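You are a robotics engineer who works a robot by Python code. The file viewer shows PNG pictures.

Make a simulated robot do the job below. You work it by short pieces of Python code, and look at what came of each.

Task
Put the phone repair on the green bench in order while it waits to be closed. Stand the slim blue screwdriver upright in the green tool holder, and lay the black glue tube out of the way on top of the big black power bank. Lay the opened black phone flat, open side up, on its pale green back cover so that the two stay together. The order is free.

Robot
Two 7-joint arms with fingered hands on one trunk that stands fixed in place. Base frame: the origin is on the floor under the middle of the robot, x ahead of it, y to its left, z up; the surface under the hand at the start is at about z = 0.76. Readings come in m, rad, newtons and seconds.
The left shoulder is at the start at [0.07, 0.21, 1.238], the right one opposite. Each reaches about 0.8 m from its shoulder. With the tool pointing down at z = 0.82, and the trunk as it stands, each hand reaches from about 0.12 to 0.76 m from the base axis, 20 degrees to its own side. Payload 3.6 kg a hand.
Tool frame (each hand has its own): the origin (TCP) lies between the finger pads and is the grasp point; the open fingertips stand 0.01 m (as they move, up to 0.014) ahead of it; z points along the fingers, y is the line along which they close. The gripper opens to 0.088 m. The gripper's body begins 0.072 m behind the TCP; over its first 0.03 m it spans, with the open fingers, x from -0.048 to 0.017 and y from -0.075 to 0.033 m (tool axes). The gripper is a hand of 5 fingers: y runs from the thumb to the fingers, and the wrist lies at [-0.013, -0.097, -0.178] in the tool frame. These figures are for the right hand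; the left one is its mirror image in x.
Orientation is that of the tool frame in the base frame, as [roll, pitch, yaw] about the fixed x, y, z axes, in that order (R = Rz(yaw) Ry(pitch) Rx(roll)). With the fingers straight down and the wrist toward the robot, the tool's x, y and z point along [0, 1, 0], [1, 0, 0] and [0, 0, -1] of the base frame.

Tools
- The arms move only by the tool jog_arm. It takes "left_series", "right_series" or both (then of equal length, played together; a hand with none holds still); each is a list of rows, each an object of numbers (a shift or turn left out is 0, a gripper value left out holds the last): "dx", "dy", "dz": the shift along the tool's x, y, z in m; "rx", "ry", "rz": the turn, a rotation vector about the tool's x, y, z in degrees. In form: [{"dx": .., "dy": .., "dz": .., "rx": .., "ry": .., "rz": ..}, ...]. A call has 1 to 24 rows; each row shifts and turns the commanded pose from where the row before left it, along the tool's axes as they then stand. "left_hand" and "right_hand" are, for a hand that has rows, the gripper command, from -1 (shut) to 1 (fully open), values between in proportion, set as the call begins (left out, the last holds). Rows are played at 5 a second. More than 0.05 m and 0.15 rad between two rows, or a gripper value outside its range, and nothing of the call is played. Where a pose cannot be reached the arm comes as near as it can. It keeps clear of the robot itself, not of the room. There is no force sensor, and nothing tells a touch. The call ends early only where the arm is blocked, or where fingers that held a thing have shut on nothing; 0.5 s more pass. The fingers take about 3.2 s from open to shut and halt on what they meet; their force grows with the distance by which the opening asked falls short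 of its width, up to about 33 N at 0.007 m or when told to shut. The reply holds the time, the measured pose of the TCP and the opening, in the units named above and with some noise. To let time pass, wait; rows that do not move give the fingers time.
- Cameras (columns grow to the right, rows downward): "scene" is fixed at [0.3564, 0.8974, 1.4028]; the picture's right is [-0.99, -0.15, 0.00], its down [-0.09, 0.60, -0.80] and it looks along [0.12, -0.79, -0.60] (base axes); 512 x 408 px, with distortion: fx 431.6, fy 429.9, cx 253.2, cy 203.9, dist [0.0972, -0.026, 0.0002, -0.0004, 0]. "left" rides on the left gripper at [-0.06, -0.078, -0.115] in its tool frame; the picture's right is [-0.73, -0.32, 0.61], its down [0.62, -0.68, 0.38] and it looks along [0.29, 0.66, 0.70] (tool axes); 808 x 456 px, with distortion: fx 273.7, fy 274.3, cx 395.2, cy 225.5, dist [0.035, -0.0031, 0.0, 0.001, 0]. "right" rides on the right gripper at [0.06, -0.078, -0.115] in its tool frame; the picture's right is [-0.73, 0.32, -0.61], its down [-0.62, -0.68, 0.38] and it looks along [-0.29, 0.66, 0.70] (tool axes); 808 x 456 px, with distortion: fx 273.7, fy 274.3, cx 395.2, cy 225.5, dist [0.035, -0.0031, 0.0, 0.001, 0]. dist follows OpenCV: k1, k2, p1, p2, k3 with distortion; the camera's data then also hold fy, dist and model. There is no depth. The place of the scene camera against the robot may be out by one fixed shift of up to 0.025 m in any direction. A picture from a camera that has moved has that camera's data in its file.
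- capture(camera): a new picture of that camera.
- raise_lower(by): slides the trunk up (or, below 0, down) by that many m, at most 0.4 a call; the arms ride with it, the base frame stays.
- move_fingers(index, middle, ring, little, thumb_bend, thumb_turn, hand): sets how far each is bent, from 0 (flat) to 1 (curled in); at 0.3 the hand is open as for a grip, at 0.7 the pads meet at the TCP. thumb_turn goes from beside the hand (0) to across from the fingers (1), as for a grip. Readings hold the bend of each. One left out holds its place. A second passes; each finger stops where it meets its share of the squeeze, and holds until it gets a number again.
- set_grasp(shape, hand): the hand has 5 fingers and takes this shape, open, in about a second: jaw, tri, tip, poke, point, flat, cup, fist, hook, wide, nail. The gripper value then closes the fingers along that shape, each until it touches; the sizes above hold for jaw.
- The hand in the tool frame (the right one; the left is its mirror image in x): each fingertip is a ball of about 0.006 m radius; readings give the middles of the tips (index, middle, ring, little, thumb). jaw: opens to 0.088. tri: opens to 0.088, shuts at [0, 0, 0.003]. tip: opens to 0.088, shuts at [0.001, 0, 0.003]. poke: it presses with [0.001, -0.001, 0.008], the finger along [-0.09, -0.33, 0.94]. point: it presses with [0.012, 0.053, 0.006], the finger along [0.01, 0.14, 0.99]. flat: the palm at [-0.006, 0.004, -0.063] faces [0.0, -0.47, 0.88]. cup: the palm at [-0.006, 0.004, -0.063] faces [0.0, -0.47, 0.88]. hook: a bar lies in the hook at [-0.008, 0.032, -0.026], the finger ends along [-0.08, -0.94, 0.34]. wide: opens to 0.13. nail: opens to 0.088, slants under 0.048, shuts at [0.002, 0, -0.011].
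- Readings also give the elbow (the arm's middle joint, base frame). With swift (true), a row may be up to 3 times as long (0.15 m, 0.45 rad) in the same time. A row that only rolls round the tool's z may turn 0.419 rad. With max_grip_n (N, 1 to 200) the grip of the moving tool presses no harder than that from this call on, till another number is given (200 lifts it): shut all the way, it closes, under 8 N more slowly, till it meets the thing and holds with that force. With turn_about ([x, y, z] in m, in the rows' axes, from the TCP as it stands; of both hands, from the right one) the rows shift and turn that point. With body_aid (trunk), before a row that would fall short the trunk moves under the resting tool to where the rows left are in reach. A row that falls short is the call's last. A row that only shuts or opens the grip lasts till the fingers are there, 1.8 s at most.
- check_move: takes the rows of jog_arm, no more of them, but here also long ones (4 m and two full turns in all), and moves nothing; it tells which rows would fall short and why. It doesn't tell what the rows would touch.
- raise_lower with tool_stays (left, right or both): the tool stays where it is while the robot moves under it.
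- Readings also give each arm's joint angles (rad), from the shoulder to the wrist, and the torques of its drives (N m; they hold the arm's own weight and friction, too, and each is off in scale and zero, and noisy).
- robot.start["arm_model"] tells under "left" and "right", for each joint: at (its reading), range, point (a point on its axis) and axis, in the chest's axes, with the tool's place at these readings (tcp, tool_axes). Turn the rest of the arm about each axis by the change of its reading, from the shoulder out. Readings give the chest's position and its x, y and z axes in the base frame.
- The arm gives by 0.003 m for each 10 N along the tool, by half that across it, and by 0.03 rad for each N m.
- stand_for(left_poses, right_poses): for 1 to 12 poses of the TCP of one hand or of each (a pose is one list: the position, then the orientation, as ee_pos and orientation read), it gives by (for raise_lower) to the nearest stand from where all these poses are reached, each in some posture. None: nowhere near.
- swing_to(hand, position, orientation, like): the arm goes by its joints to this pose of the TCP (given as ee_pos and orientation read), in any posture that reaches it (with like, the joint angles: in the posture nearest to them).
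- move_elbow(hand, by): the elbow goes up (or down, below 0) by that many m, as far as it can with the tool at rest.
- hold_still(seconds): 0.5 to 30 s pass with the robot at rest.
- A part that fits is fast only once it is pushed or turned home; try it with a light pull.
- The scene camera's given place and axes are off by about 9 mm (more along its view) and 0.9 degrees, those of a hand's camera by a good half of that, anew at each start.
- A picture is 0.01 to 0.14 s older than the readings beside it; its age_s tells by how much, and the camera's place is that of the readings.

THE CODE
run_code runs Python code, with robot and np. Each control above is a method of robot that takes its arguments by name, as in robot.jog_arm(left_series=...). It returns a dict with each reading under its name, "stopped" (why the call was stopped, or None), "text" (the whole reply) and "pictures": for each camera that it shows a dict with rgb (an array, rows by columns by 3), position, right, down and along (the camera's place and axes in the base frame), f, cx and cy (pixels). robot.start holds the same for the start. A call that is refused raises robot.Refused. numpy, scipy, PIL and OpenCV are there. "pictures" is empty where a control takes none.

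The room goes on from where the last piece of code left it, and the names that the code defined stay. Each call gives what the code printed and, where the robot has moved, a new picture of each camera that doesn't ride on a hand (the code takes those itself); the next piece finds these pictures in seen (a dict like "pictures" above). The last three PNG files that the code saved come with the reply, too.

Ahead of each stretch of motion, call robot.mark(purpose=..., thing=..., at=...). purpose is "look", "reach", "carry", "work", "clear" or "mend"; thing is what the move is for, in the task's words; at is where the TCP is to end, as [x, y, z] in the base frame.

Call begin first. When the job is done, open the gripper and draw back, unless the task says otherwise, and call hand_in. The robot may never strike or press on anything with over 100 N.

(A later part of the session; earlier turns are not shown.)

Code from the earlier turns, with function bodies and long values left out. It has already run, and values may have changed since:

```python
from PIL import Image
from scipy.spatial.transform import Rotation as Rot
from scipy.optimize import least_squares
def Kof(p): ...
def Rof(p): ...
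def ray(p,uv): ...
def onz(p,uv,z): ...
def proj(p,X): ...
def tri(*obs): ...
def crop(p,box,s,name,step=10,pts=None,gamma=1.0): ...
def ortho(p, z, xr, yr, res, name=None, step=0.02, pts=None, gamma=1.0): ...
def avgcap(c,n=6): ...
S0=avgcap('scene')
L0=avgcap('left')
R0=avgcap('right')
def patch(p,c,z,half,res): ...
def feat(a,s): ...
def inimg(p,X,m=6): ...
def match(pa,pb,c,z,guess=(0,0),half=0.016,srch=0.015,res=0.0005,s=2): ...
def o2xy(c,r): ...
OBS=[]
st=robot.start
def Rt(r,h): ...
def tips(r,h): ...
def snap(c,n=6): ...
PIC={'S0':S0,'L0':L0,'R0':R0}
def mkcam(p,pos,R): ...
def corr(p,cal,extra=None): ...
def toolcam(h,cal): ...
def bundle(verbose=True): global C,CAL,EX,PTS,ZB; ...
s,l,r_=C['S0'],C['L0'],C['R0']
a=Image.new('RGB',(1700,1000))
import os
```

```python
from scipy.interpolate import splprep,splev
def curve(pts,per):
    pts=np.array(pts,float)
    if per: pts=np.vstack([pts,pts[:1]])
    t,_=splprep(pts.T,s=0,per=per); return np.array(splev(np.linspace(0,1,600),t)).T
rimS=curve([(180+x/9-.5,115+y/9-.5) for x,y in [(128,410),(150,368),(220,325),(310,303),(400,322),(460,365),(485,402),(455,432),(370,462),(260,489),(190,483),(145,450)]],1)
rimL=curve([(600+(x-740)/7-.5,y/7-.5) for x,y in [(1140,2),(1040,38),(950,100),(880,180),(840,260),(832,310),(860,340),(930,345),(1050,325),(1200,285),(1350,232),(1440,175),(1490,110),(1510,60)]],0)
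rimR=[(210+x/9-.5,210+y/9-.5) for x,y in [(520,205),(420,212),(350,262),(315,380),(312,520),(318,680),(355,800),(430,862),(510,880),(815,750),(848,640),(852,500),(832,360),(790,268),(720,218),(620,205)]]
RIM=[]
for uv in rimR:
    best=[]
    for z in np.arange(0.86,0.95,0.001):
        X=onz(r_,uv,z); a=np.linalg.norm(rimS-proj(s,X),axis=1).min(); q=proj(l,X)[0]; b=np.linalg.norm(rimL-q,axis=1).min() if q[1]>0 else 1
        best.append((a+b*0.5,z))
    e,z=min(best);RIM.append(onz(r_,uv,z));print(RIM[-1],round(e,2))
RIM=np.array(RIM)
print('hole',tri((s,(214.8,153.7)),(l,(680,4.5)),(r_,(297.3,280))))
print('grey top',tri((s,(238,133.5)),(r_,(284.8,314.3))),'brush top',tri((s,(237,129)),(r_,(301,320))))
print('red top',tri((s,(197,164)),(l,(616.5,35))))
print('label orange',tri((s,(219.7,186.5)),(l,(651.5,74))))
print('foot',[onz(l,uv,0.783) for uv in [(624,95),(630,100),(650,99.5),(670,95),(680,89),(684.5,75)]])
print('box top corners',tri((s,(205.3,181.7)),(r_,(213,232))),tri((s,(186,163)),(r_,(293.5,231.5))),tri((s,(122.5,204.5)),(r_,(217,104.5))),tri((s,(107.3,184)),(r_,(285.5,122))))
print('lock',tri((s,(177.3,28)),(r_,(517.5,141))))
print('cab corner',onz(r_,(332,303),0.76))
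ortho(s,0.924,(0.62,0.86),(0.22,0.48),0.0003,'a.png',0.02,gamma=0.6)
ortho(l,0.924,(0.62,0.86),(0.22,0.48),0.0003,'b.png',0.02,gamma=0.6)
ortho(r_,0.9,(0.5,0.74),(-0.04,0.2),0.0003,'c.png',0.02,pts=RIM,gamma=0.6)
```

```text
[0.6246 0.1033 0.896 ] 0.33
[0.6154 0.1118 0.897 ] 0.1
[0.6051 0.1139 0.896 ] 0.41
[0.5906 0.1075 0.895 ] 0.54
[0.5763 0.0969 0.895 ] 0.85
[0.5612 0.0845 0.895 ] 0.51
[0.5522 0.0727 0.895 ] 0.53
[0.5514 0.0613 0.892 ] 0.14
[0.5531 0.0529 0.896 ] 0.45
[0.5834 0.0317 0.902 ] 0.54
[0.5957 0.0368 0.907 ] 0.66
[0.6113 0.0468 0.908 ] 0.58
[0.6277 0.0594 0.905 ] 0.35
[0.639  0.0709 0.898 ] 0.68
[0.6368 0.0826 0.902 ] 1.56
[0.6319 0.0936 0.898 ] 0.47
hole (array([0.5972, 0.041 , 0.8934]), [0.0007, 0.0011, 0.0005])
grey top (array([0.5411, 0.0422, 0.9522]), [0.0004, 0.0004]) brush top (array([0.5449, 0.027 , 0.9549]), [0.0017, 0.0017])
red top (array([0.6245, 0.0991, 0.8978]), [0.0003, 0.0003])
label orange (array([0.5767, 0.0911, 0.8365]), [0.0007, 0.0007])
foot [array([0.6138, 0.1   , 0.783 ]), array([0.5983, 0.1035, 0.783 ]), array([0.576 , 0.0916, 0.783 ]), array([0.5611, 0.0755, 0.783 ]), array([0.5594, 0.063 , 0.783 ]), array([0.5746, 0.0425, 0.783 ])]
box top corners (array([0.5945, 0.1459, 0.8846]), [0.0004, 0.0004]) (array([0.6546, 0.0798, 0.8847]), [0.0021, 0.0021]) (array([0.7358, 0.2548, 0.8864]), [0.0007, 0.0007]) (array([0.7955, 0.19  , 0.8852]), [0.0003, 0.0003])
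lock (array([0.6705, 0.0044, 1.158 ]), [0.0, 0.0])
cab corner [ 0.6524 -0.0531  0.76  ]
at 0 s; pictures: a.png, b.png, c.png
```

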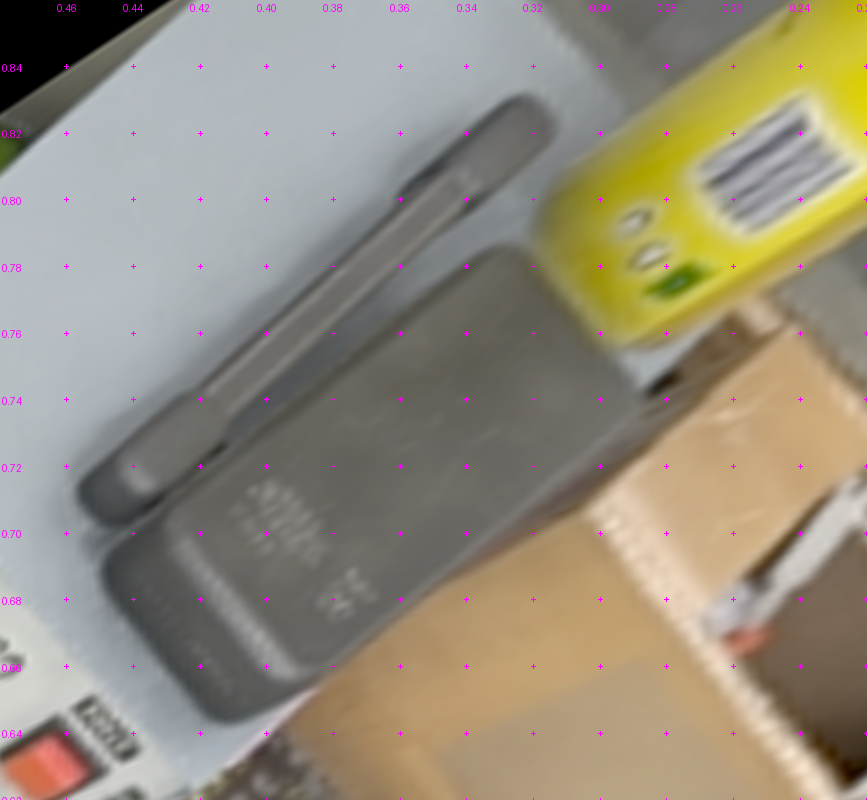

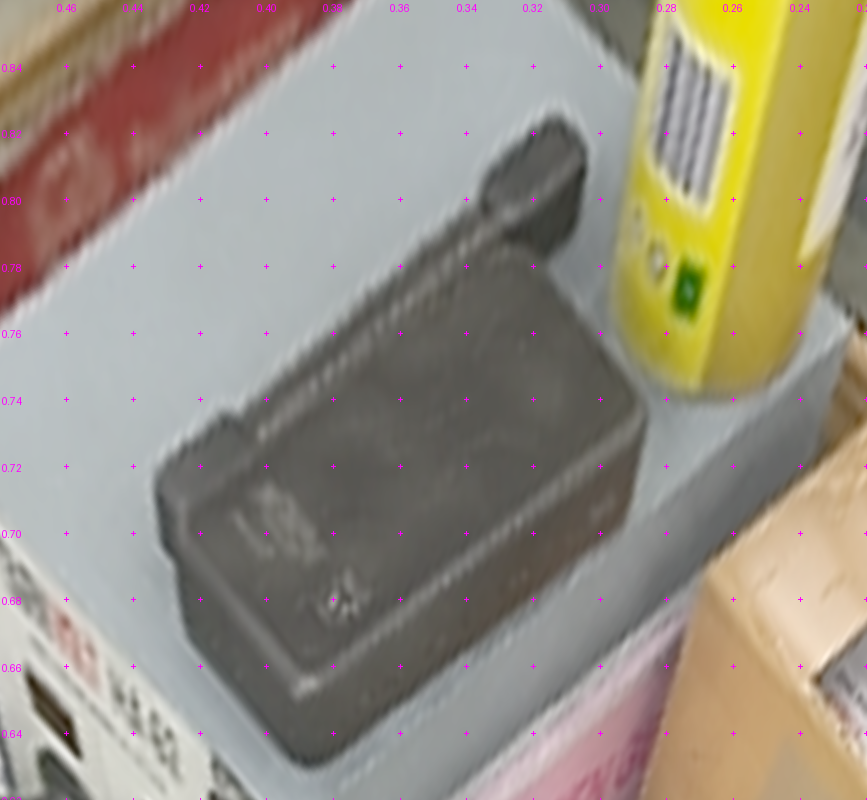

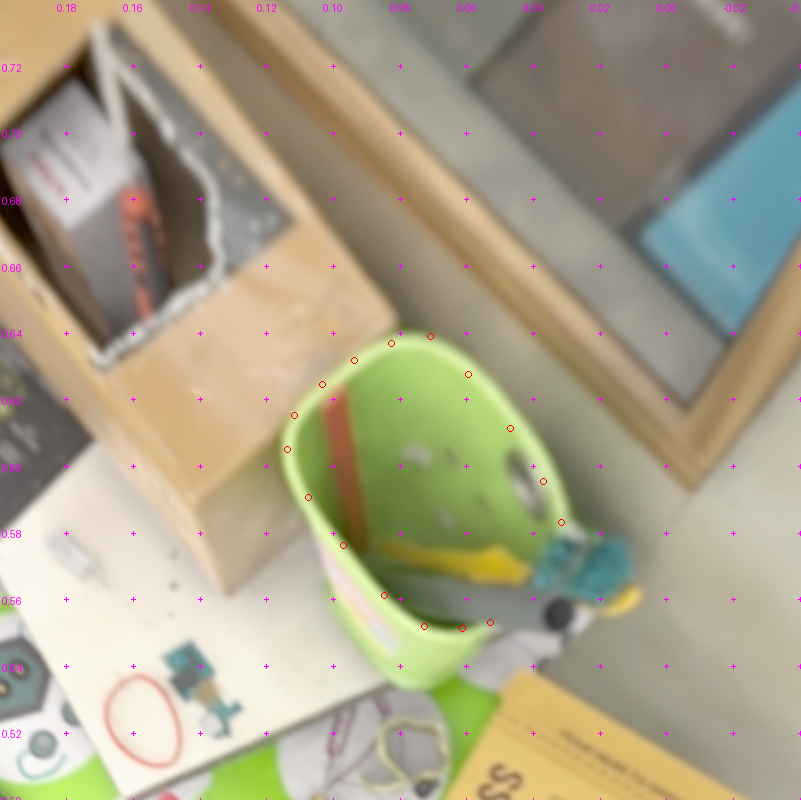

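```python
from scipy.spatial.transform import Slerp, RotationSpline
from scipy.interpolate import CubicSpline, PchipInterpolator
AM=st['arm_model']; CH=np.array(st['chest position']); CA=np.array(st['chest axes']).T
def fk(q,h='left',dz=0):
    m=AM[h]; R=np.eye(3); t=np.zeros(3); pts=[]
    for i in range(7):
        p=np.array(m['point'][i]); a=np.array(m['axis'][i]); a/=np.linalg.norm(a)
        pts.append(R@p+t); Ri=Rot.from_rotvec(a*(q[i]-m['at'][i])).as_matrix()
        t=t+R@(p-Ri@p); R=R@Ri
    o=CH+[0,0,dz]
    return CA@(R@np.array(m['tcp'])+t)+o, CA@R@np.array(m['tool_axes']).T, np.array(pts)@CA.T+o
def ik(p,R,q0,h='left',dz=0):
    rg=np.array(AM[h]['range'])
    def f(q):
        a,B,_=fk(q,h,dz); return np.r_[a-p,0.2*Rot.from_matrix(B@R.T).as_rotvec(),0.002*(q-q0)]
    s=least_squares(f,np.clip(q0,rg[:,0]+1e-3,rg[:,1]-1e-3),bounds=(rg[:,0],rg[:,1])); return s.x,np.linalg.norm(s.fun[:6])
RD=np.array([[0,1,0],[1,0,0],[0,0,-1.]]).T
def ori(yaw,pitch=0,roll=0):
    # yaw: heading of tool y; pitch>0: fingers lean toward tool y (wrist lower); roll>0: z leans toward tool +x
    return Rot.from_euler('z',yaw,degrees=True).as_matrix()@RD@Rot.from_euler('y',roll,degrees=True).as_matrix()@Rot.from_euler('x',-pitch,degrees=True).as_matrix()
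def eul(R): return list(Rot.from_matrix(R).as_euler('xyz'))
CMD={'left':(np.array(st['left_ee_pos']),Rt(st,'left')),'right':(np.array(st['right_ee_pos']),Rt(st,'right'))}
def torows(poses,start):
    p,R=start; rows=[]
    for p2,R2 in poses:
        d=R.T@(np.array(p2)-p); w=Rot.from_matrix(R.T@R2).as_rotvec(degrees=True)
        rows.append(dict(zip(['dx','dy','dz','rx','ry','rz'],map(float,np.r_[d,w])))); p,R=np.array(p2),R2
    return rows
q=np.array(st['left_joint angles']); print(fk(q)[:2])
plan=[('tube',(0.570,0.445,0.77),ori(27)),('up',(0.57,0.44,0.97),ori(30)),('bank',(0.712,0.362,0.935),ori(39)),('back',(0.55,0.42,0.97),ori(40)),('sd',(0.43,0.418,0.76),ori(45)),('up',(0.43,0.40,0.95),ori(30,0,20)),('over',(0.60,0.07,1.02),ori(-90,0,90)),('in',(0.60,0.07,0.915),ori(-90,0,90)),('out',(0.5,0.2,0.97),ori(-70,0,50)),('phone',(0.532,0.319,0.77),ori(-41)),('cover',(0.297,0.211,0.777),ori(-47))]
pp,RR=CMD['left']
for n,p,R in plan:
    sl=Slerp([0,1],Rot.from_matrix([RR,R]))
    for a in np.linspace(0,1,8)[1:]: q,e=ik(pp+(np.array(p)-pp)*a,sl(a).as_matrix(),q)
    pp,RR=np.array(p),R; print(n,q.round(2),round(e,4),'elbow',fk(q)[2][3].round(3),'wrist',fk(q)[2][5].round(3))
print(robot.check_move(left_series=torows([(p,R) for n,p,R in plan],CMD['left']))['text'])
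print(robot.stand_for(left_poses=[list(p)+eul(R) for n,p,R in plan])['text'])
```

```text
(array([0.3432, 0.4413, 1.162 ]), array([[-0.0008,  1.    , -0.0006],
       [ 1.    ,  0.0008,  0.0004],
       [ 0.0004, -0.0006, -1.    ]]))
tube [ 0.68  0.88 -1.05  1.11  0.58 -0.7   1.02] 0.0 elbow [0.216 0.43  1.078] wrist [0.478 0.412 0.948]
up [ 0.89  1.14 -0.94  1.59  0.77 -1.18  0.99] 0.0 elbow [0.198 0.479 1.156] wrist [0.48  0.403 1.148]
bank [ 1.18  0.48 -1.03  0.71  0.57 -1.11  0.97] 0.0 elbow [0.338 0.329 1.142] wrist [0.629 0.311 1.113]
back [ 0.88  1.13 -0.96  1.71  0.69 -1.35  1.25] 0.0 elbow [0.197 0.479 1.154] wrist [0.468 0.367 1.148]
sd [ 0.41  1.14 -1.13  1.71  0.25 -1.05  1.81] 0.0 elbow [0.143 0.478 1.103] wrist [0.353 0.359 0.938]
up [ 1.86  1.26 -2.32  2.15  0.68 -1.41  1.52] 0.0001 elbow [0.186 0.496 1.251] wrist [0.371 0.309 1.122]
over [ 1.32  0.74 -1.93  1.84 -0.95 -0.7   0.73] 0.0 elbow [0.304 0.398 1.167] wrist [0.422 0.167 1.033]
in [ 1.12  0.61 -1.97  1.54 -1.25 -0.79  0.99] 0.0 elbow [0.305 0.364 1.11 ] wrist [0.422 0.167 0.928]
out [ 1.63  1.12 -2.19  2.24 -0.04 -0.67  0.53] 0.0 elbow [0.226 0.477 1.23 ] wrist [0.346 0.247 1.094]
phone [ 1.46  0.76 -2.54  1.22  0.52  0.26  1.1 ] 0.0 elbow [0.299 0.411 1.187] wrist [0.467 0.392 0.948]
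cover [ 0.94  1.24 -2.03  2.14 -0.09 -0.41  1.09] 0.0 elbow [0.164 0.492 1.153] wrist [0.24  0.29  0.955]
left hand would fall short: row 7, 8, 9 (row 7: joint 3, 6 at its end (1 is at the shoulder); short by 0.33 m and 2.007 rad; another posture of the arm reaches the last pose; with body_aid the robot looks for a place from which the rows are in reach)
left fingertips at the last pose, as now bent (base frame): [[0.326, 0.172, 0.775], [0.337, 0.18, 0.774], [0.347, 0.19, 0.777], [0.355, 0.2, 0.793], [0.262, 0.247, 0.776]]
solution.py:74: UserWarning: Gimbal lock detected. Setting third angle to zero since it is not possible to uniquely determine all angles.
by: -0.1
at 0 s; pictures: scene
```

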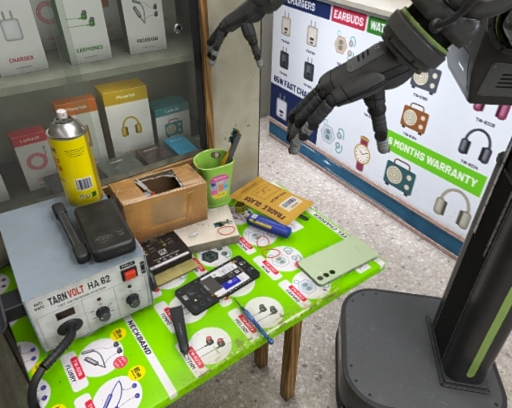

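```python
import warnings; warnings.filterwarnings('ignore')
LAST=[st]; LOG=[]
def path(way,start,v=0.04,w=0.12,nmin=3):
    ps=np.array([start[0]]+[np.array(p,float) for p,R in way]); Rs=Rot.from_matrix([start[1]]+[R for p,R in way])
    seg=[max(np.linalg.norm(ps[i+1]-ps[i])/v,(Rs[i].inv()*Rs[i+1]).magnitude()/w,1e-3) for i in range(len(way))]
    t=np.r_[0,np.cumsum(seg)]; fp=PchipInterpolator(t,ps)
    qs=Rs.as_quat()
    for i in range(1,len(qs)):
        if qs[i]@qs[i-1]<0: qs[i]*=-1
    fq=PchipInterpolator(t,qs)
    n=max(nmin,int(np.ceil(t[-1])))
    while True:
        k=np.arange(n); wt=np.minimum(1,np.minimum((k+1)/3.,(n-k)/3.5)); tt=np.cumsum(wt)/wt.sum()*t[-1]
        out=[(fp(x),Rot.from_quat(fq(x)).as_matrix()) for x in tt]; rows=torows(out,start)
        if max(np.linalg.norm([r['dx'],r['dy'],r['dz']]) for r in rows)<=min(0.049,v*1.2) and max(np.radians(np.linalg.norm([r['rx'],r['ry'],r['rz']])) for r in rows)<=min(0.148,w*1.2): return out,rows
        n+=1
def show(r,h='left'):
    LAST[0]=r; LOG.append({k:v for k,v in r.items() if k!='pictures'})
    p,R=CMD[h]
    print('t',r['time_s'],'stopped',r['stopped'],'pos',r[h+'_ee_pos'],'err',(np.array(r[h+'_ee_pos'])-p).round(4),'roterr',Rot.from_matrix(Rt(r,h)@R.T).as_rotvec().round(3),'gap',r[h+'_finger_gap'],'chest',r['chest position'])
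    print(' bend',r[h+'_bend'],'tips',r[h+'_fingertips']); print(' q',r[h+'_joint angles'],'tq',r[h+'_joint torques'],'elbow',r[h+'_elbow'])
def chk(way,h='left',**k):
    out,rows=path(way,CMD[h],**k); print(len(rows),'rows')
    if len(rows)>24:
        idx=np.unique(np.linspace(0,len(out)-1,24).round().astype(int)); rows=torows([out[i] for i in idx],CMD[h])
    print(robot.check_move(**{h+'_series':rows})['text']); return out
def go(way,h='left',grip=None,v=0.04,w=0.12,nmin=3,**kw):
    out,rows=path(way,CMD[h],v,w,nmin); assert len(rows)<=24,len(rows)
    a={h+'_series':rows}
    if grip is not None: a[h+'_hand']=float(grip)
    r=robot.jog_arm(**a,**kw); CMD[h]=out[-1]; show(r,h)
    if r['stopped'] or np.linalg.norm(np.array(r[h+'_ee_pos'])-out[-1][0])>0.006: print(r['text'])
    return r
def gv(gap): return 2*gap/0.088-1
def shot(name,c='left',n=4):
    p=avgcap(c,n); p['cam']=c; p['rd']=LAST[0]; RAW[name]=p; return corr(p,CAL)
RAW={}
tgt=np.array([0.569,0.446,0.85])
robot.mark(purpose='reach',thing='black glue tube',at=[0.569,0.446,0.77])
r=robot.set_grasp(shape='tri',hand='left'); show(r)
r=go([(tgt,ori(27))],grip=gv(0.05))
print(r['text'])
c=shot('L1'); Image.fromarray(c['rgb']).resize((1616,912),Image.LANCZOS).save('l.png')
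ortho(c,0.7655,(0.38,0.66),(0.2,0.54),0.00028,'a.png',0.02,gamma=0.8)
```

```text
t 0.9 stopped None pos [0.3462, 0.4414, 1.1626] err [-0.0001 -0.0002  0.0002] roterr [0. 0. 0.] gap 0.0865 chest [0.0024, 0.0024, 1.2372]
 bend [0.31, 0.3, 0.92, 0.92, 0.3, 0.97] tips [[-0.0066, 0.0491, 0.0024], [0.0069, 0.0496, 0.0032], [0.0213, -0.0074, -0.0424], [0.0311, -0.0079, -0.0468], [-0.0006, -0.05, 0.0004]]
 q [0.883, 2.208, -0.81, 2.224, 1.864, -0.834, 0.199] tq [1.81, 7.48, 4.57, -1.75, -0.1, 0.47, -0.03] elbow [-0.0468, 0.4702, 1.3556]
t 4.5 stopped None pos [0.568, 0.4456, 0.8515] err [-0.001  -0.0004  0.0015] roterr [-0.002  0.002  0.001] gap 0.05 chest [0.0044, 0.0022, 1.2367]
 bend [0.47, 0.47, 0.95, 0.96, 0.47, 1.0] tips [[-0.007, 0.0306, 0.0037], [0.0066, 0.0311, 0.0029], [0.0206, -0.0061, -0.0457], [0.0298, -0.0071, -0.0522], [-0.0003, -0.0326, 0.0034]]
 q [0.613, 0.998, -0.824, 1.395, 0.614, -0.934, 0.942] tq [11.37, 8.94, 4.84, 2.73, -0.27, 0.22, -0.02] elbow [0.1915, 0.459, 1.0997]
time_s: 4.5
left_ee_pos: [0.568, 0.4456, 0.8515]
left_orientation: [-3.139, 0.001, 2.043]
left_finger_gap: 0.05
left_shape: tri
left_bend: [0.47, 0.47, 0.95, 0.96, 0.47, 1.0]
left_fingertips: [[-0.007, 0.0306, 0.0037], [0.0066, 0.0311, 0.0029], [0.0206, -0.0061, -0.0457], [0.0298, -0.0071, -0.0522], [-0.0003, -0.0326, 0.0034]]
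left_joint angles: [0.613, 0.998, -0.824, 1.395, 0.614, -0.934, 0.942]
left_joint torques: [11.37, 8.94, 4.84, 2.73, -0.27, 0.22, -0.02]
left_elbow: [0.1915, 0.459, 1.0997]
right_ee_pos: [0.5471, 0.0332, 1.1088]
right_orientation: [-3.139, 0.002, 1.571]
right_finger_gap: 0.0873
right_shape: jaw
right_bend: [0.3, 0.3, 0.3, 0.3, 0.3, 0.97]
right_fingertips: [[0.0047, 0.0487, 0.0026], [-0.0095, 0.0506, 0.0038], [-0.0227, 0.0507, 0.0002], [-0.036, 0.0476, -0.0164], [0.0005, -0.0509, 0.0009]]
right_joint angles: [1.789, 0.264, -1.67, 1.674, 1.133, -1.414, 1.466]
right_joint torques: [13.9, 0.97, 6.25, -0.31, -0.55, 0.13, 0.05]
right_elbow: [0.3661, -0.2617, 1.3013]
left joints allow a turn about the tool's z of: [1.396, -0.698]
trunk travel left (down, up): [-0.774, 0.166]
chest position: [0.0044, 0.0022, 1.2367]
chest axes: [[1.0, 0.0, -0.0029], [0.0, 1.0, -0.0014], [0.0029, 0.0014, 1.0]]
at 4 s; pictures: scene, l.png, a.png
```

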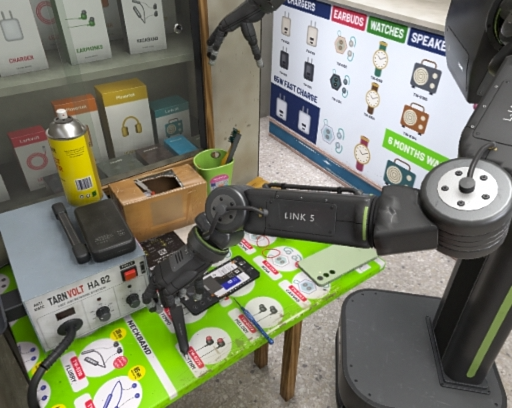

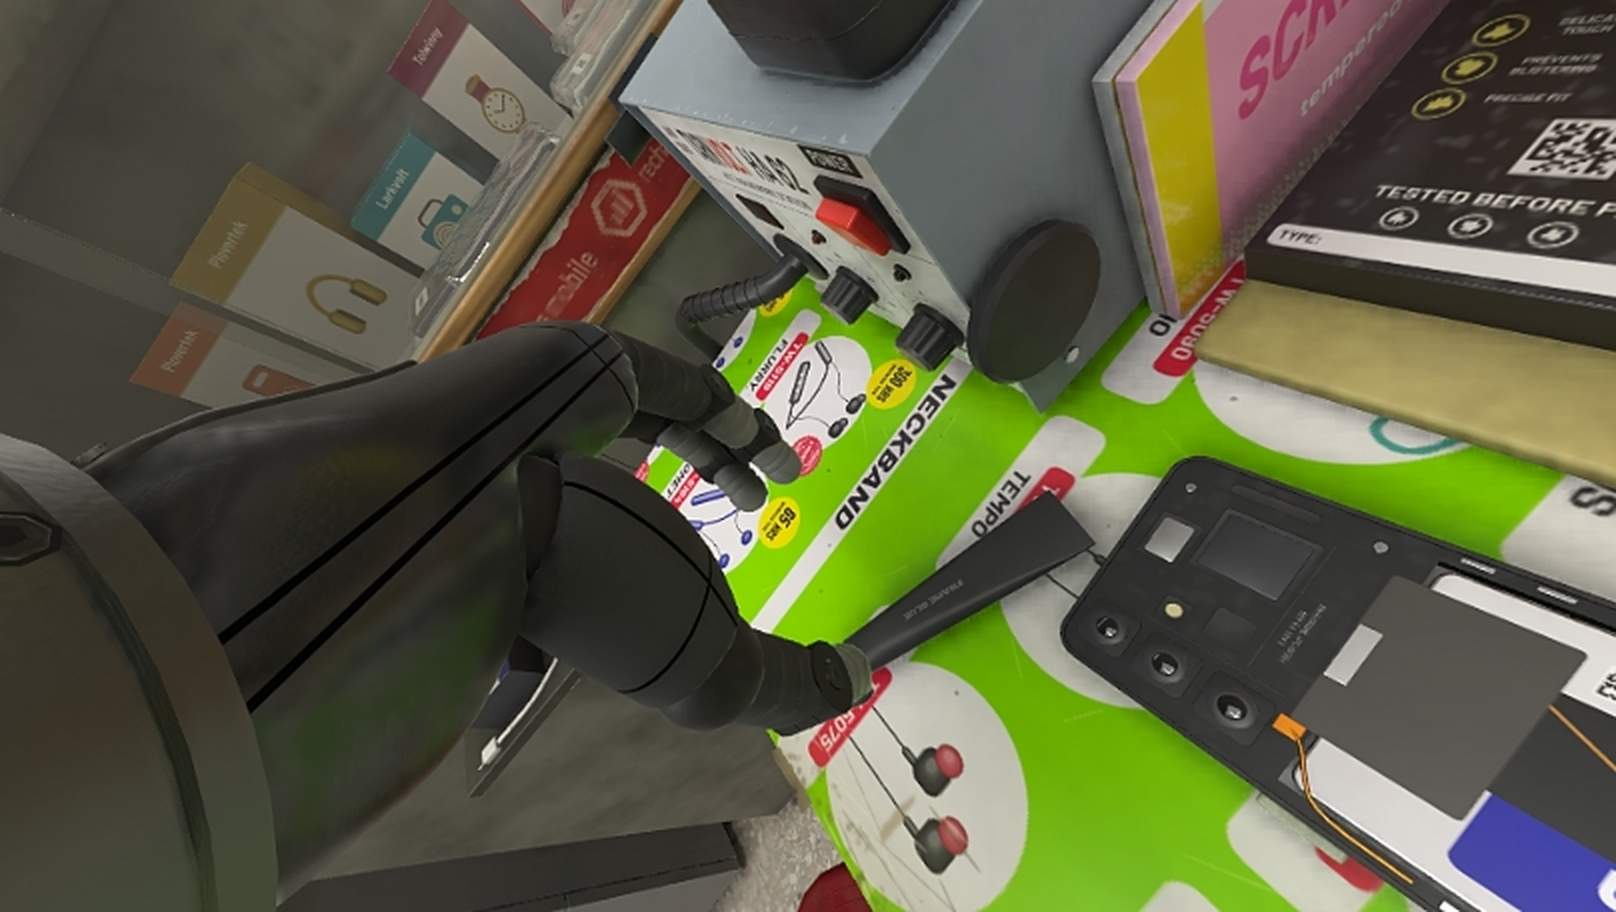

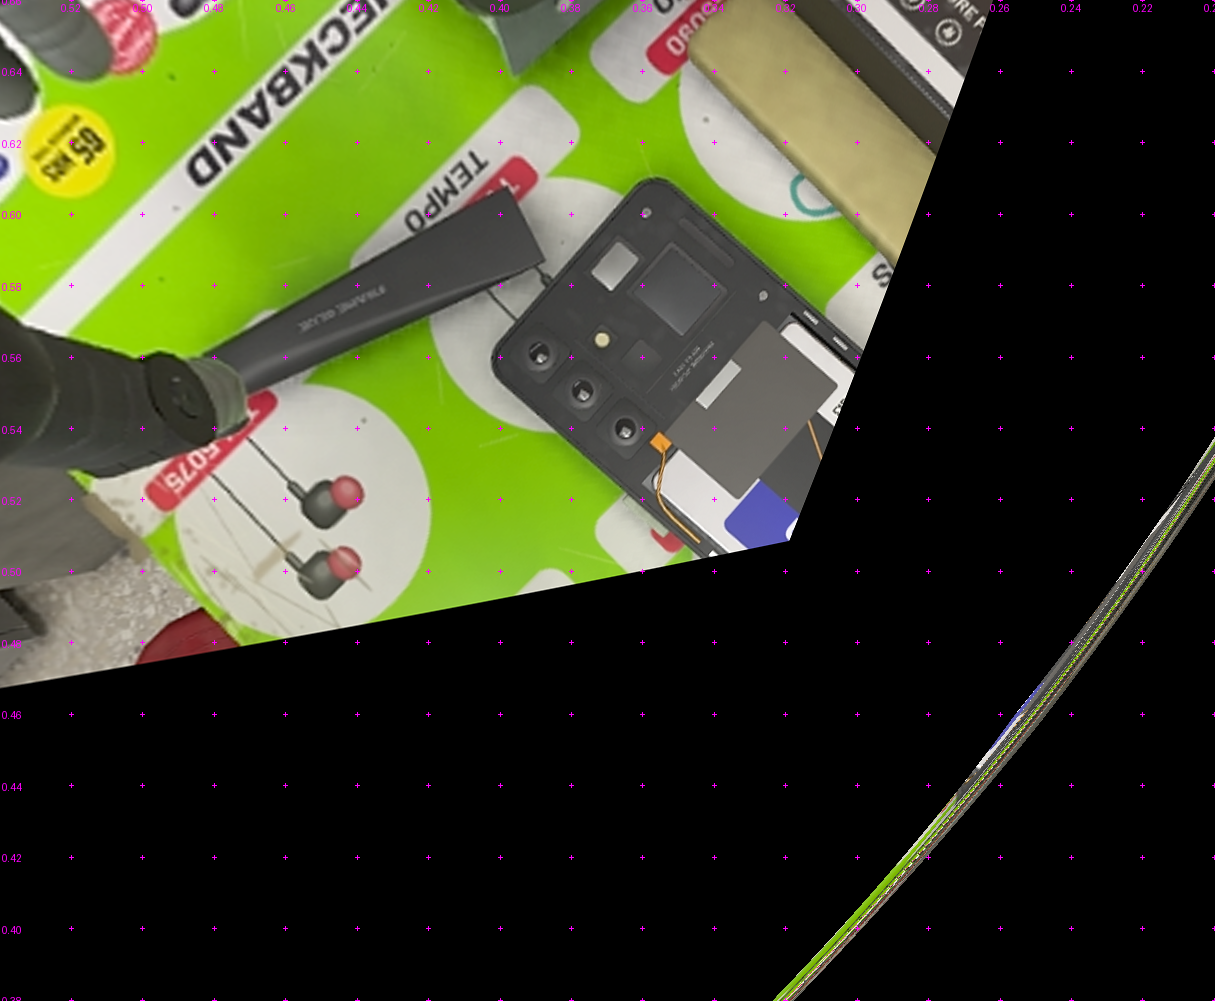

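```python
def addpic(name,bpts,fpts=(),refs=('L0','S0'),half=0.011,thr=0.85,refit=True):
    PIC[name]=RAW[name]; c=corr(RAW[name],CAL)
    for kind,lst in(('b',[(x,y,ZB) for x,y in bpts]),('f',fpts)):
        for X in lst:
            cs=np.array([[a*half,b*half,0] for a in(-1,1) for b in (-1,1)])
            if not inimg(c,np.array(X)+cs,0): continue
            o={name:proj(c,X)[0]};t=''
            for n in refs:
                m=match(c,C[n],X[:2],X[2],half=half,srch=0.006,res=0.0004,s=3)
                if m is not None:
                    t+=' %s %s %.2f'%(n,(m[0][:2]-X[:2]).round(4),m[2])
                    if m[2]>thr:o[n]=m[1]
            print(kind,np.round(X,3),t)
            if len(o)>1: OBS.append((kind,o))
    if refit: bundle()
addpic('L1',[(0.521,0.45),(0.503,0.45),(0.62,0.525),(0.618,0.482),(0.645,0.452),(0.622,0.40),(0.66,0.505),(0.68,0.458),(0.53,0.483),(0.51,0.467)],[(0.565,0.372,0.7655),(0.586,0.368,0.7655),(0.536,0.352,0.7655),(0.566,0.318,0.7655)])
print([X for (k,o),X in zip(OBS,PTS) if k=='f'][-4:])
c=C['L1']
crop(c,(400,220,570,370),7,'a.png',gamma=0.7)
S1=shot('S1','scene'); crop(S1,(135,270,225,375),10,'b.png',gamma=0.7,pts=proj(S1,tips(LAST[0],'left')))
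print(tri((c,(524.7,245)),(C['S0'],(169.3,308.3)),(C['L0'],(484.7,211.7))),tri((c,(546.5,271.7)),(C['S0'],(181.2,305)),(C['L0'],(494,214.7))))
print('text',tri((c,(466,299.7)),(C['S0'],(179.9,328.7))))
```

```text
b [0.521 0.45  0.759]  L0 [ 0.0001 -0.0018] 0.99 S0 [-0.0002 -0.0019] 0.99
b [0.503 0.45  0.759]  L0 [ 0.     -0.0018] 0.99 S0 [-0.    -0.002] 0.99
b [0.62  0.525 0.759]  L0 [-0.0001 -0.0019] 0.89 S0 [ 0.0002 -0.0017] 0.95
b [0.618 0.482 0.759]  L0 [ 0.0002 -0.0017] 0.94 S0 [ 0.0003 -0.002 ] 0.96
b [0.645 0.452 0.759]  L0 [ 0.0001 -0.0018] 0.93 S0 [ 0.0005 -0.0019] 0.94
b [0.622 0.4   0.759]  L0 [ 0.0004 -0.0017] 0.97 S0 [ 0.0001 -0.0017] 0.97
b [0.66  0.505 0.759]  L0 [ 0.0002 -0.0016] 0.95 S0 [ 0.0004 -0.0019] 0.97
b [0.68  0.458 0.759]  L0 [ 0.0006 -0.0021] 0.86 S0 [ 0.0007 -0.0021] 0.91
b [0.53  0.483 0.759]  L0 [-0.0001 -0.0029] 0.73
b [0.51  0.467 0.759]  L0 [ 0.0001 -0.0017] 0.98 S0 [-0.0001 -0.0016] 0.99
f [0.565 0.372 0.766]  L0 [ 0.0002 -0.0018] 0.96 S0 [ 0.0002 -0.0019] 0.94
f [0.586 0.368 0.766]  L0 [ 0.     -0.0022] 0.97 S0 [ 0.0012 -0.0008] 0.97
f [0.536 0.352 0.766]  L0 [ 0.0006 -0.0022] 0.98 S0 [ 0.0009 -0.0025] 0.98
f [0.566 0.318 0.766]  L0 [ 0.0006 -0.0018] 0.98 S0 [ 0.001  -0.0018] 0.91
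{'scene': array([-0.0208, -0.0039, -0.0001,  0.0043,  0.0044, -0.0102]), 'left': array([ 0.0015, -0.0003,  0.0043, -0.0047, -0.0023, -0.0034]), 'right': array([-0.003 ,  0.0038, -0.003 , -0.0044, -0.0035,  0.0077])} 
ZB 0.7594074969813998 0.001649315056155019 rms 0.12600692150300113 0.8350203567031181 
 [ 0.   0.7  0.1  0.1  0.3  0.4 -0.6 -1.1  0.2  0.6  0.1  0.  -0.1  0.1
 -0.1 -0.3  0.5 -0.3  0.   0.1  0.  -0.9 -0.   0.5] 
 [-1.4 -0.3 -0.   0.4  0.4 -0.9  0.3 -0.1  0.9 -0.7 -0.3 -0.5 -0.6  0.8
 -0.6 -0.6 -0.5  1.1 -0.1 -0.1 -0.1  0.2  0.1 -0.2 -0.1 -0.1  0.3  0.1
  0.2  0.1 -0.1 -0.  -0.4 -0.1 -0.2  0.1  0.3] 
sd [0.0023 0.002  0.0024 0.0026 0.0032 0.0024 0.0008 0.0009 0.0012 0.0034
 0.003  0.0032 0.0012 0.0012 0.0018 0.0054 0.0049 0.0041]
[array([0.5647, 0.371 , 0.7654]), array([0.5862, 0.367 , 0.7641]), array([0.5356, 0.3508, 0.7662]), array([0.5659, 0.3168, 0.7654])]
(array([0.6071, 0.3972, 0.7652]), [0.0005, 0.0007, 0.0003]) (array([0.5868, 0.387 , 0.7661]), [0.0004, 0.0002, 0.0005])
text (array([0.5723, 0.4415, 0.77  ]), [0.0001, 0.0001])
at 4 s; pictures: a.png, b.png
```

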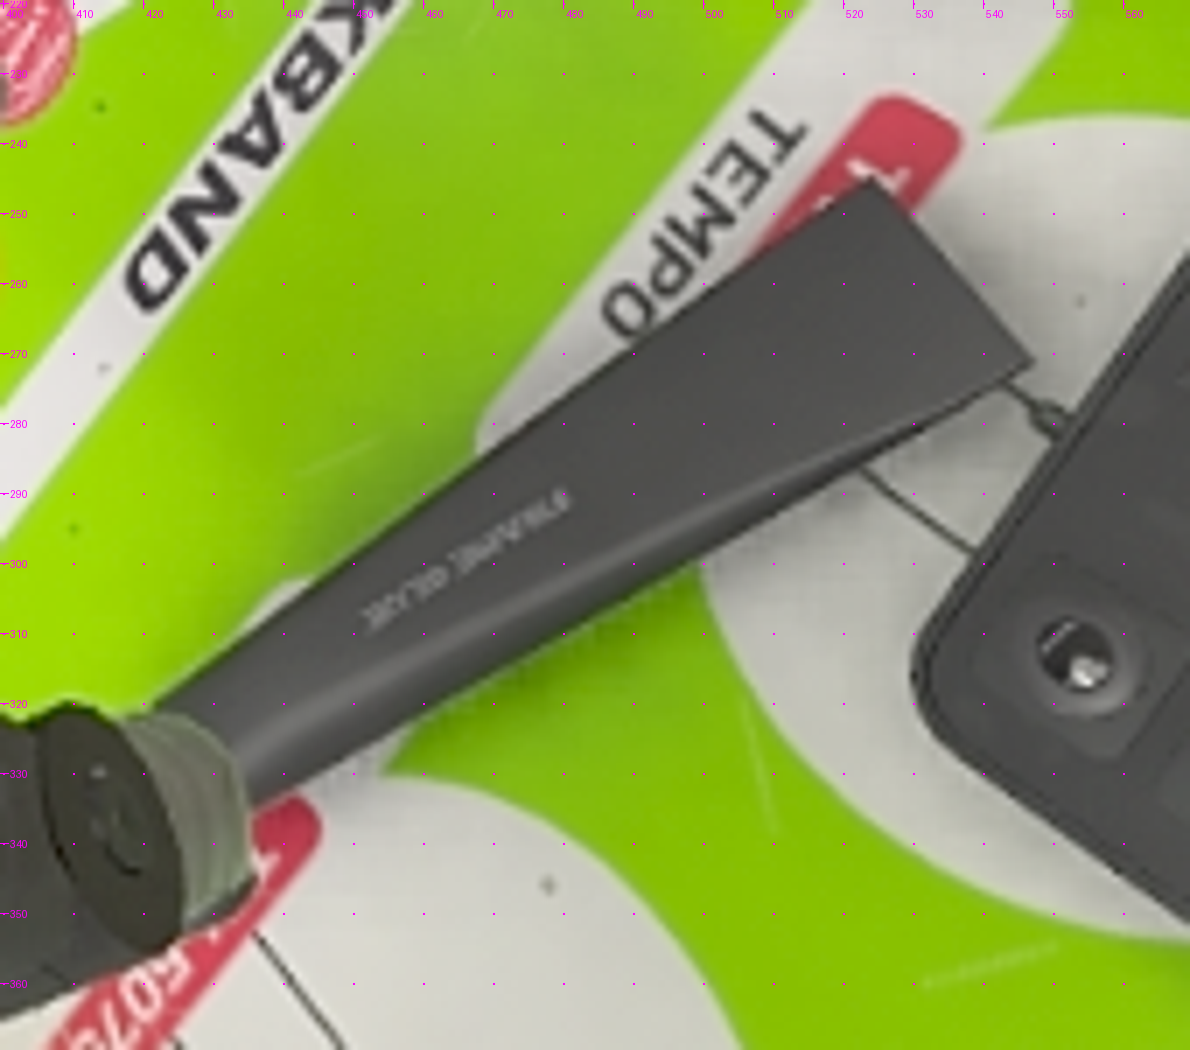

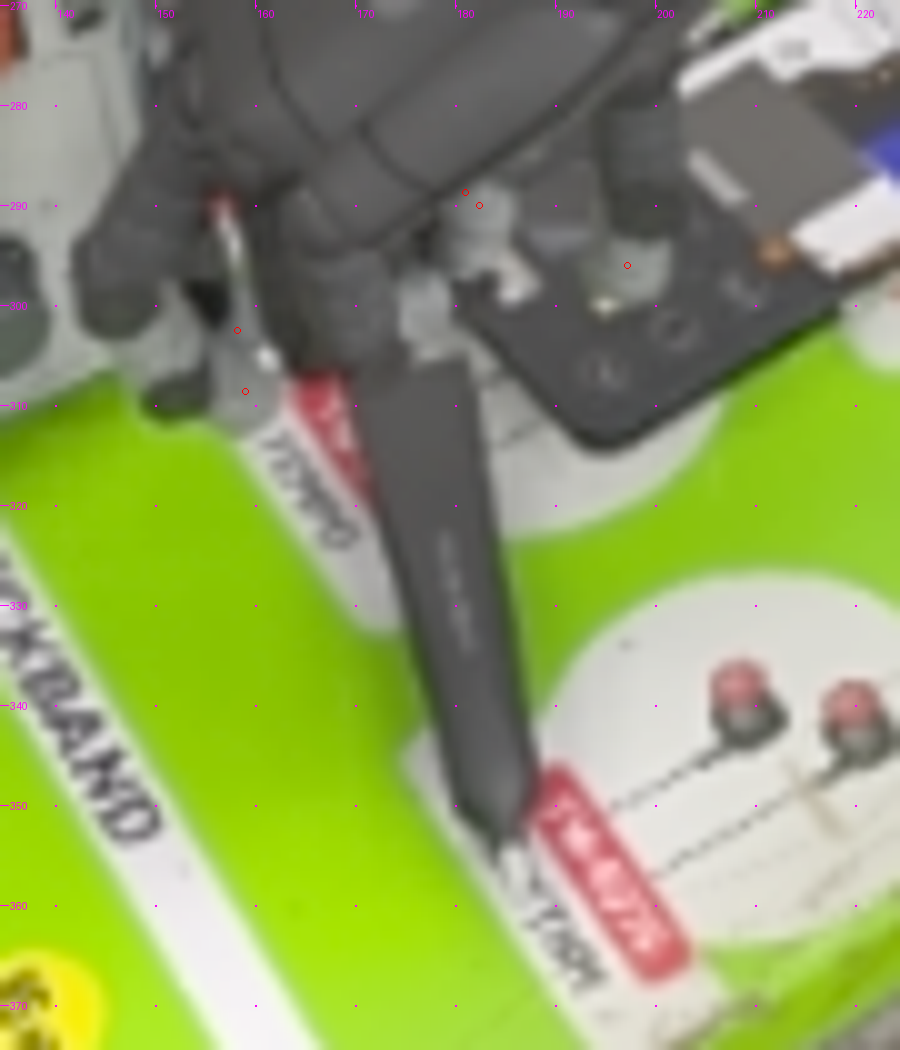

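```python
r=go([((0.5707,0.4488,0.7683),ori(26.5))],grip=gv(0.036),v=0.02)
c=shot('L2'); crop(c,(300,150,620,400),4,'a.png',gamma=0.7,step=20,pts=proj(c,tips(r,'left')))
S1=shot('S2','scene'); crop(S1,(135,280,225,385),10,'b.png',gamma=0.7,pts=proj(S1,tips(LAST[0],'left')))
print(tips(r,'left'))
```

```text
t 6.4 stopped None pos [0.569, 0.4499, 0.7695] err [-0.0017  0.0011  0.0012] roterr [-0.     0.001 -0.   ] gap 0.0354 chest [0.004, 0.0017, 1.2368]
 bend [0.54, 0.54, 0.95, 0.96, 0.55, 1.0] tips [[-0.0068, 0.0238, 0.0035], [0.0067, 0.0242, 0.0027], [0.0206, -0.0061, -0.0457], [0.0312, -0.0069, -0.052], [0.0004, -0.024, 0.0028]]
 q [0.571, 0.846, -0.846, 1.119, 0.538, -0.728, 0.904] tq [10.07, 6.67, 3.24, 2.02, -0.05, 0.04, -0.04] elbow [0.2065, 0.4264, 1.0674]
[[0.5933 0.4544 0.766 ]
 [0.5877 0.4667 0.7668]
 [0.5544 0.4656 0.8152]
 [0.5489 0.4748 0.8215]
 [0.5473 0.4396 0.7667]]
at 6 s; pictures: scene, a.png, b.png
```

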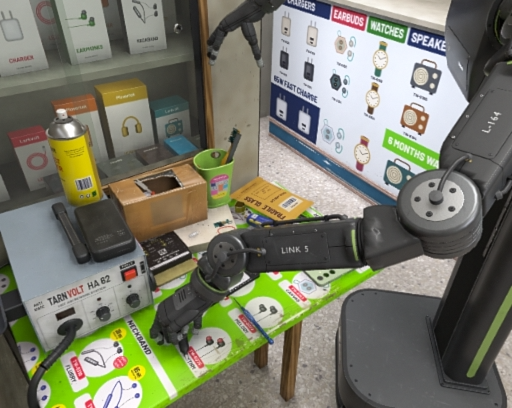

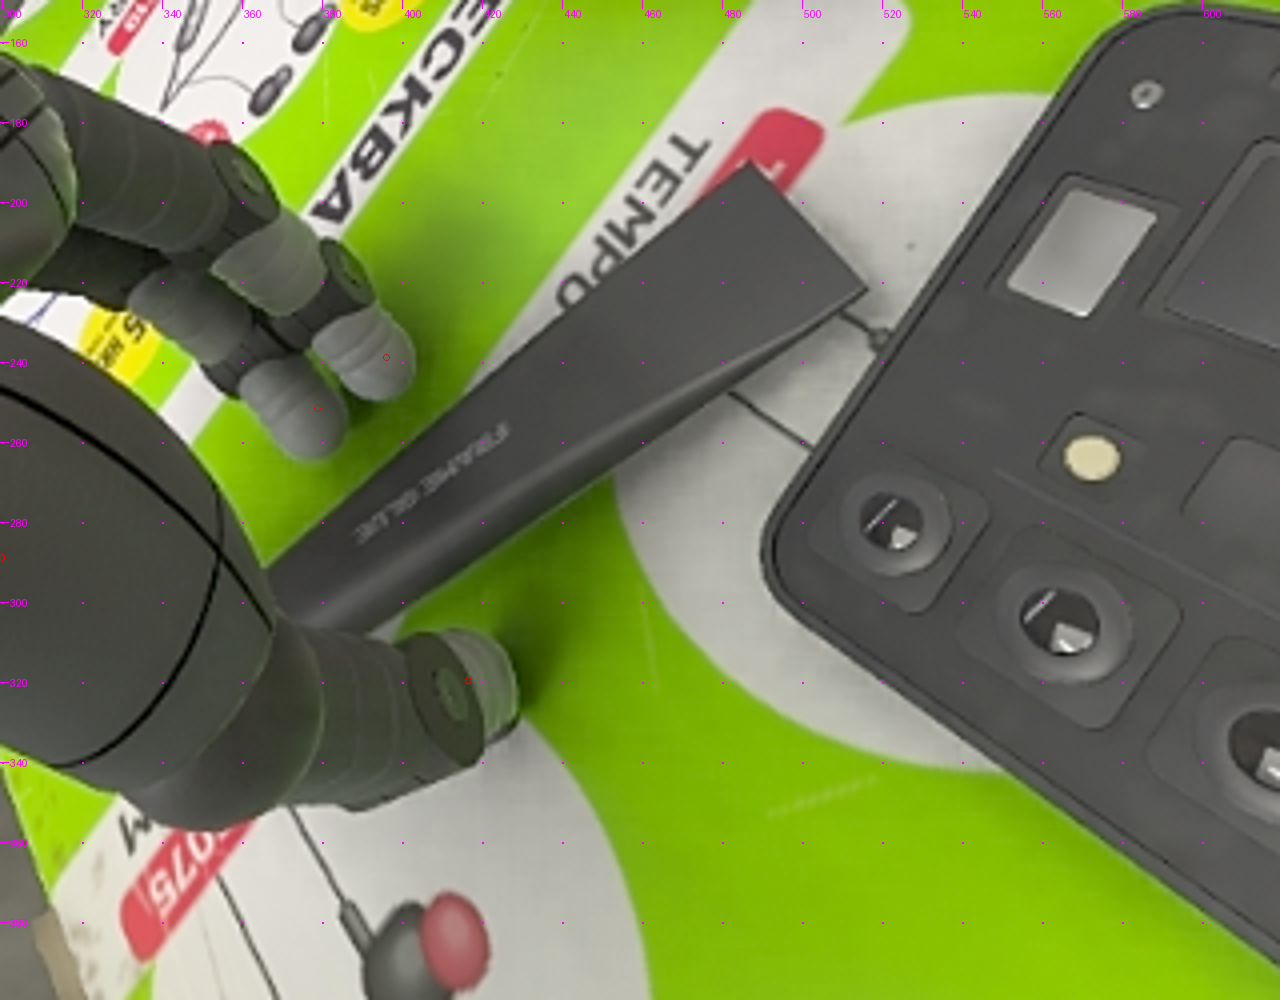

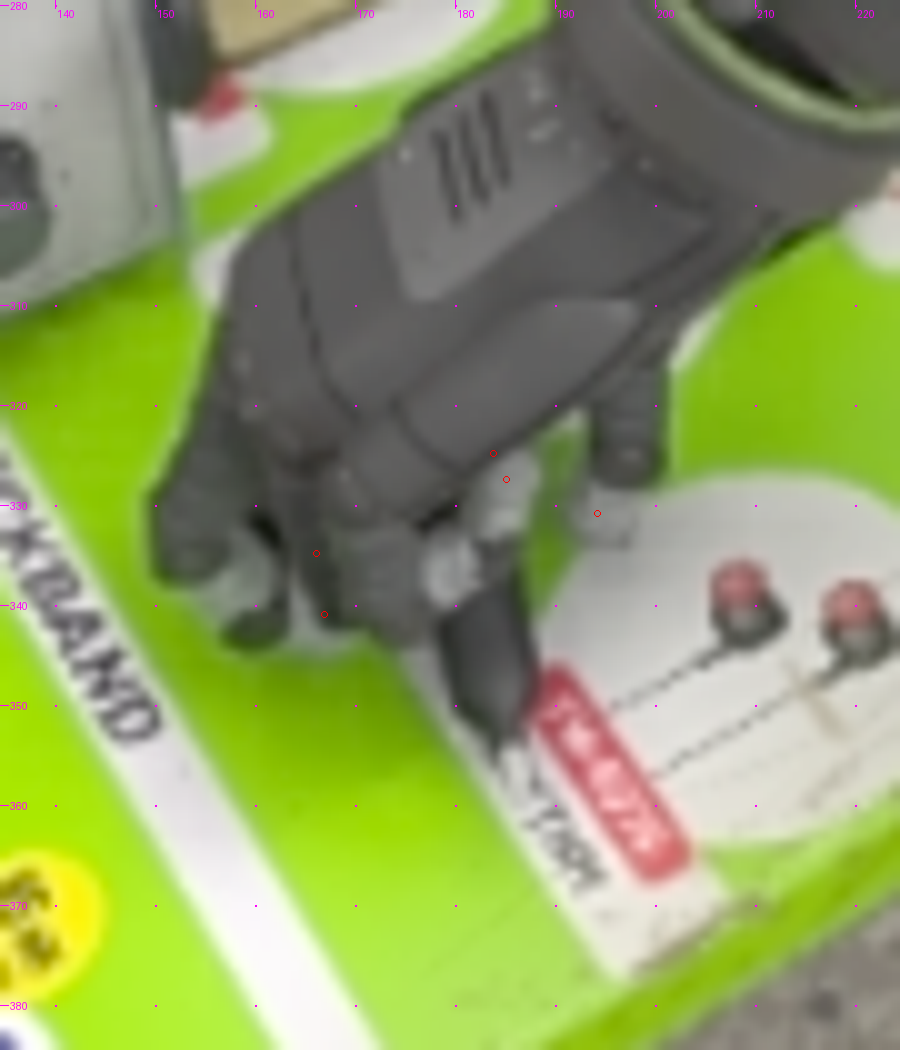

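```python
addpic('L2',[(0.521,0.45),(0.618,0.482),(0.645,0.452),(0.622,0.40),(0.68,0.458),(0.66,0.35),(0.605,0.312),(0.636,0.462)],[(0.565,0.372,0.7655),(0.586,0.368,0.7655),(0.536,0.352,0.7655),(0.56,0.387,0.7655)],refs=('L0','S0','L1'))
print([X for (k,o),X in zip(OBS,PTS) if k=='f'][-4:], EX['L2'])
if abs(ZB-EX['L2'][2]-0.7594)<0.0015:
    r=robot.jog_arm(left_series=[{'dz':0}],left_hand=-1,max_grip_n=8); show(r)
    c=shot('L3'); crop(c,(300,150,620,400),4,'a.png',gamma=0.7,step=20,pts=proj(c,tips(r,'left')))
```

```text
b [0.521 0.45  0.759]  L0 [ 0.0008 -0.0014] 0.97 S0 [ 0.0006 -0.0015] 0.97 L1 [ 0.0009 -0.0015] 0.98
b [0.618 0.482 0.759]  L0 [-0.0013 -0.0048] 0.23 S0 [-0.0008 -0.0045] 0.21 L1 [-0.0007 -0.004 ] 0.25
b [0.645 0.452 0.759]  L0 [ 0.0013 -0.0016] 0.92 S0 [ 0.0014 -0.0017] 0.94 L1 [ 0.0014 -0.0016] 0.98
b [0.622 0.4   0.759]  L0 [ 0.0012 -0.0017] 0.97 S0 [ 0.0011 -0.0017] 0.98 L1 [ 0.0015 -0.0019] 0.99
b [0.68  0.458 0.759]  L0 [ 0.0016 -0.0017] 0.89 S0 [ 0.0015 -0.0017] 0.95 L1 [ 0.0011 -0.0013] 0.89
b [0.66  0.35  0.759]  L0 [ 0.0016 -0.0017] 0.90 L1 [ 0.0017 -0.002 ] 0.98
b [0.636 0.462 0.759]  L0 [ 0.0012 -0.0018] 0.89 S0 [ 0.0016 -0.0019] 0.92 L1 [ 0.0013 -0.0016] 0.97
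f [0.565 0.372 0.766]  L0 [ 0.001  -0.0019] 0.96 S0 [ 0.0011 -0.0019] 0.94 L1 [ 0.0013 -0.002 ] 0.99
f [0.586 0.368 0.766]  L0 [ 0.0009 -0.002 ] 0.99 S0 [ 0.0022 -0.0008] 0.95 L1 [ 0.0015 -0.002 ] 0.99
f [0.536 0.352 0.766]  L0 [ 0.0015 -0.0023] 0.97 S0 [ 0.0017 -0.0027] 0.97 L1 [ 0.001  -0.0021] 1.00
f [0.56  0.387 0.766]  L0 [ 0.0004 -0.0017] 0.88 S0 [ 0.0022 -0.001 ] 0.89 L1 [ 0.0016 -0.0023] 0.92
{'scene': array([-0.021 , -0.0037, -0.0005,  0.0043,  0.005 , -0.0115]), 'left': array([ 0.0017, -0.0008,  0.0037, -0.0071, -0.0031, -0.0029]), 'right': array([-0.0028,  0.0038, -0.0031, -0.0044, -0.0048,  0.0076])} 
ZB 0.7595823731746516 0.0013533608044833364 rms 0.17462393423106504 1.1677361948630889 
 [ 0.   0.8  0.2  0.2  0.3  0.5 -0.8 -1.3  0.3  0.6  0.1  0.  -0.   0.1
 -0.1 -0.3  0.5 -0.3  0.   0.  -0.1 -0.9 -0.1  0.5] 
 [-1.4 -0.2 -0.   0.4  0.4 -1.   0.3 -0.2  0.7 -1.  -0.4 -0.4 -0.6  0.8
 -0.6 -0.6 -0.7  1.1 -0.  -0.1 -0.   0.4  0.1 -0.2 -0.3 -0.2  0.3  0.
  0.3  0.1 -0.1 -0.4  0.4 -0.4  0.   0.1  0.1  0.5 -1.1  0.3 -0.2  0.1
  0.4] 
sd [0.0023 0.0019 0.0021 0.0025 0.0032 0.0022 0.0008 0.0008 0.0011 0.003
 0.0027 0.0031 0.0012 0.0012 0.0018 0.0054 0.0049 0.004 ]
[array([0.5657, 0.3705, 0.7655]), array([0.5875, 0.3665, 0.7642]), array([0.5365, 0.3504, 0.7665]), array([0.5611, 0.3857, 0.7642])] [ 0.0005 -0.0011  0.0003 -0.0003  0.0002  0.0008]
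t 8.5 stopped None pos [0.5685, 0.4499, 0.7696] err [-0.0022  0.0011  0.0013] roterr [-0.001  0.001 -0.   ] gap 0.0134 chest [0.0029, 0.0011, 1.2381]
 bend [0.64, 0.66, 0.99, 1.0, 0.62, 1.0] tips [[-0.0071, 0.0119, 0.0027], [0.0075, 0.011, 0.0033], [0.0207, -0.0054, -0.051], [0.03, -0.0077, -0.0564], [-0.0002, -0.0159, 0.0029]]
 q [0.571, 0.848, -0.846, 1.119, 0.541, -0.73, 0.901] tq [10.48, 7.53, 3.52, 2.17, -0.28, 0.23, 0.0] elbow [0.2065, 0.4264, 1.0674]
at 8 s; pictures: scene, a.png
```

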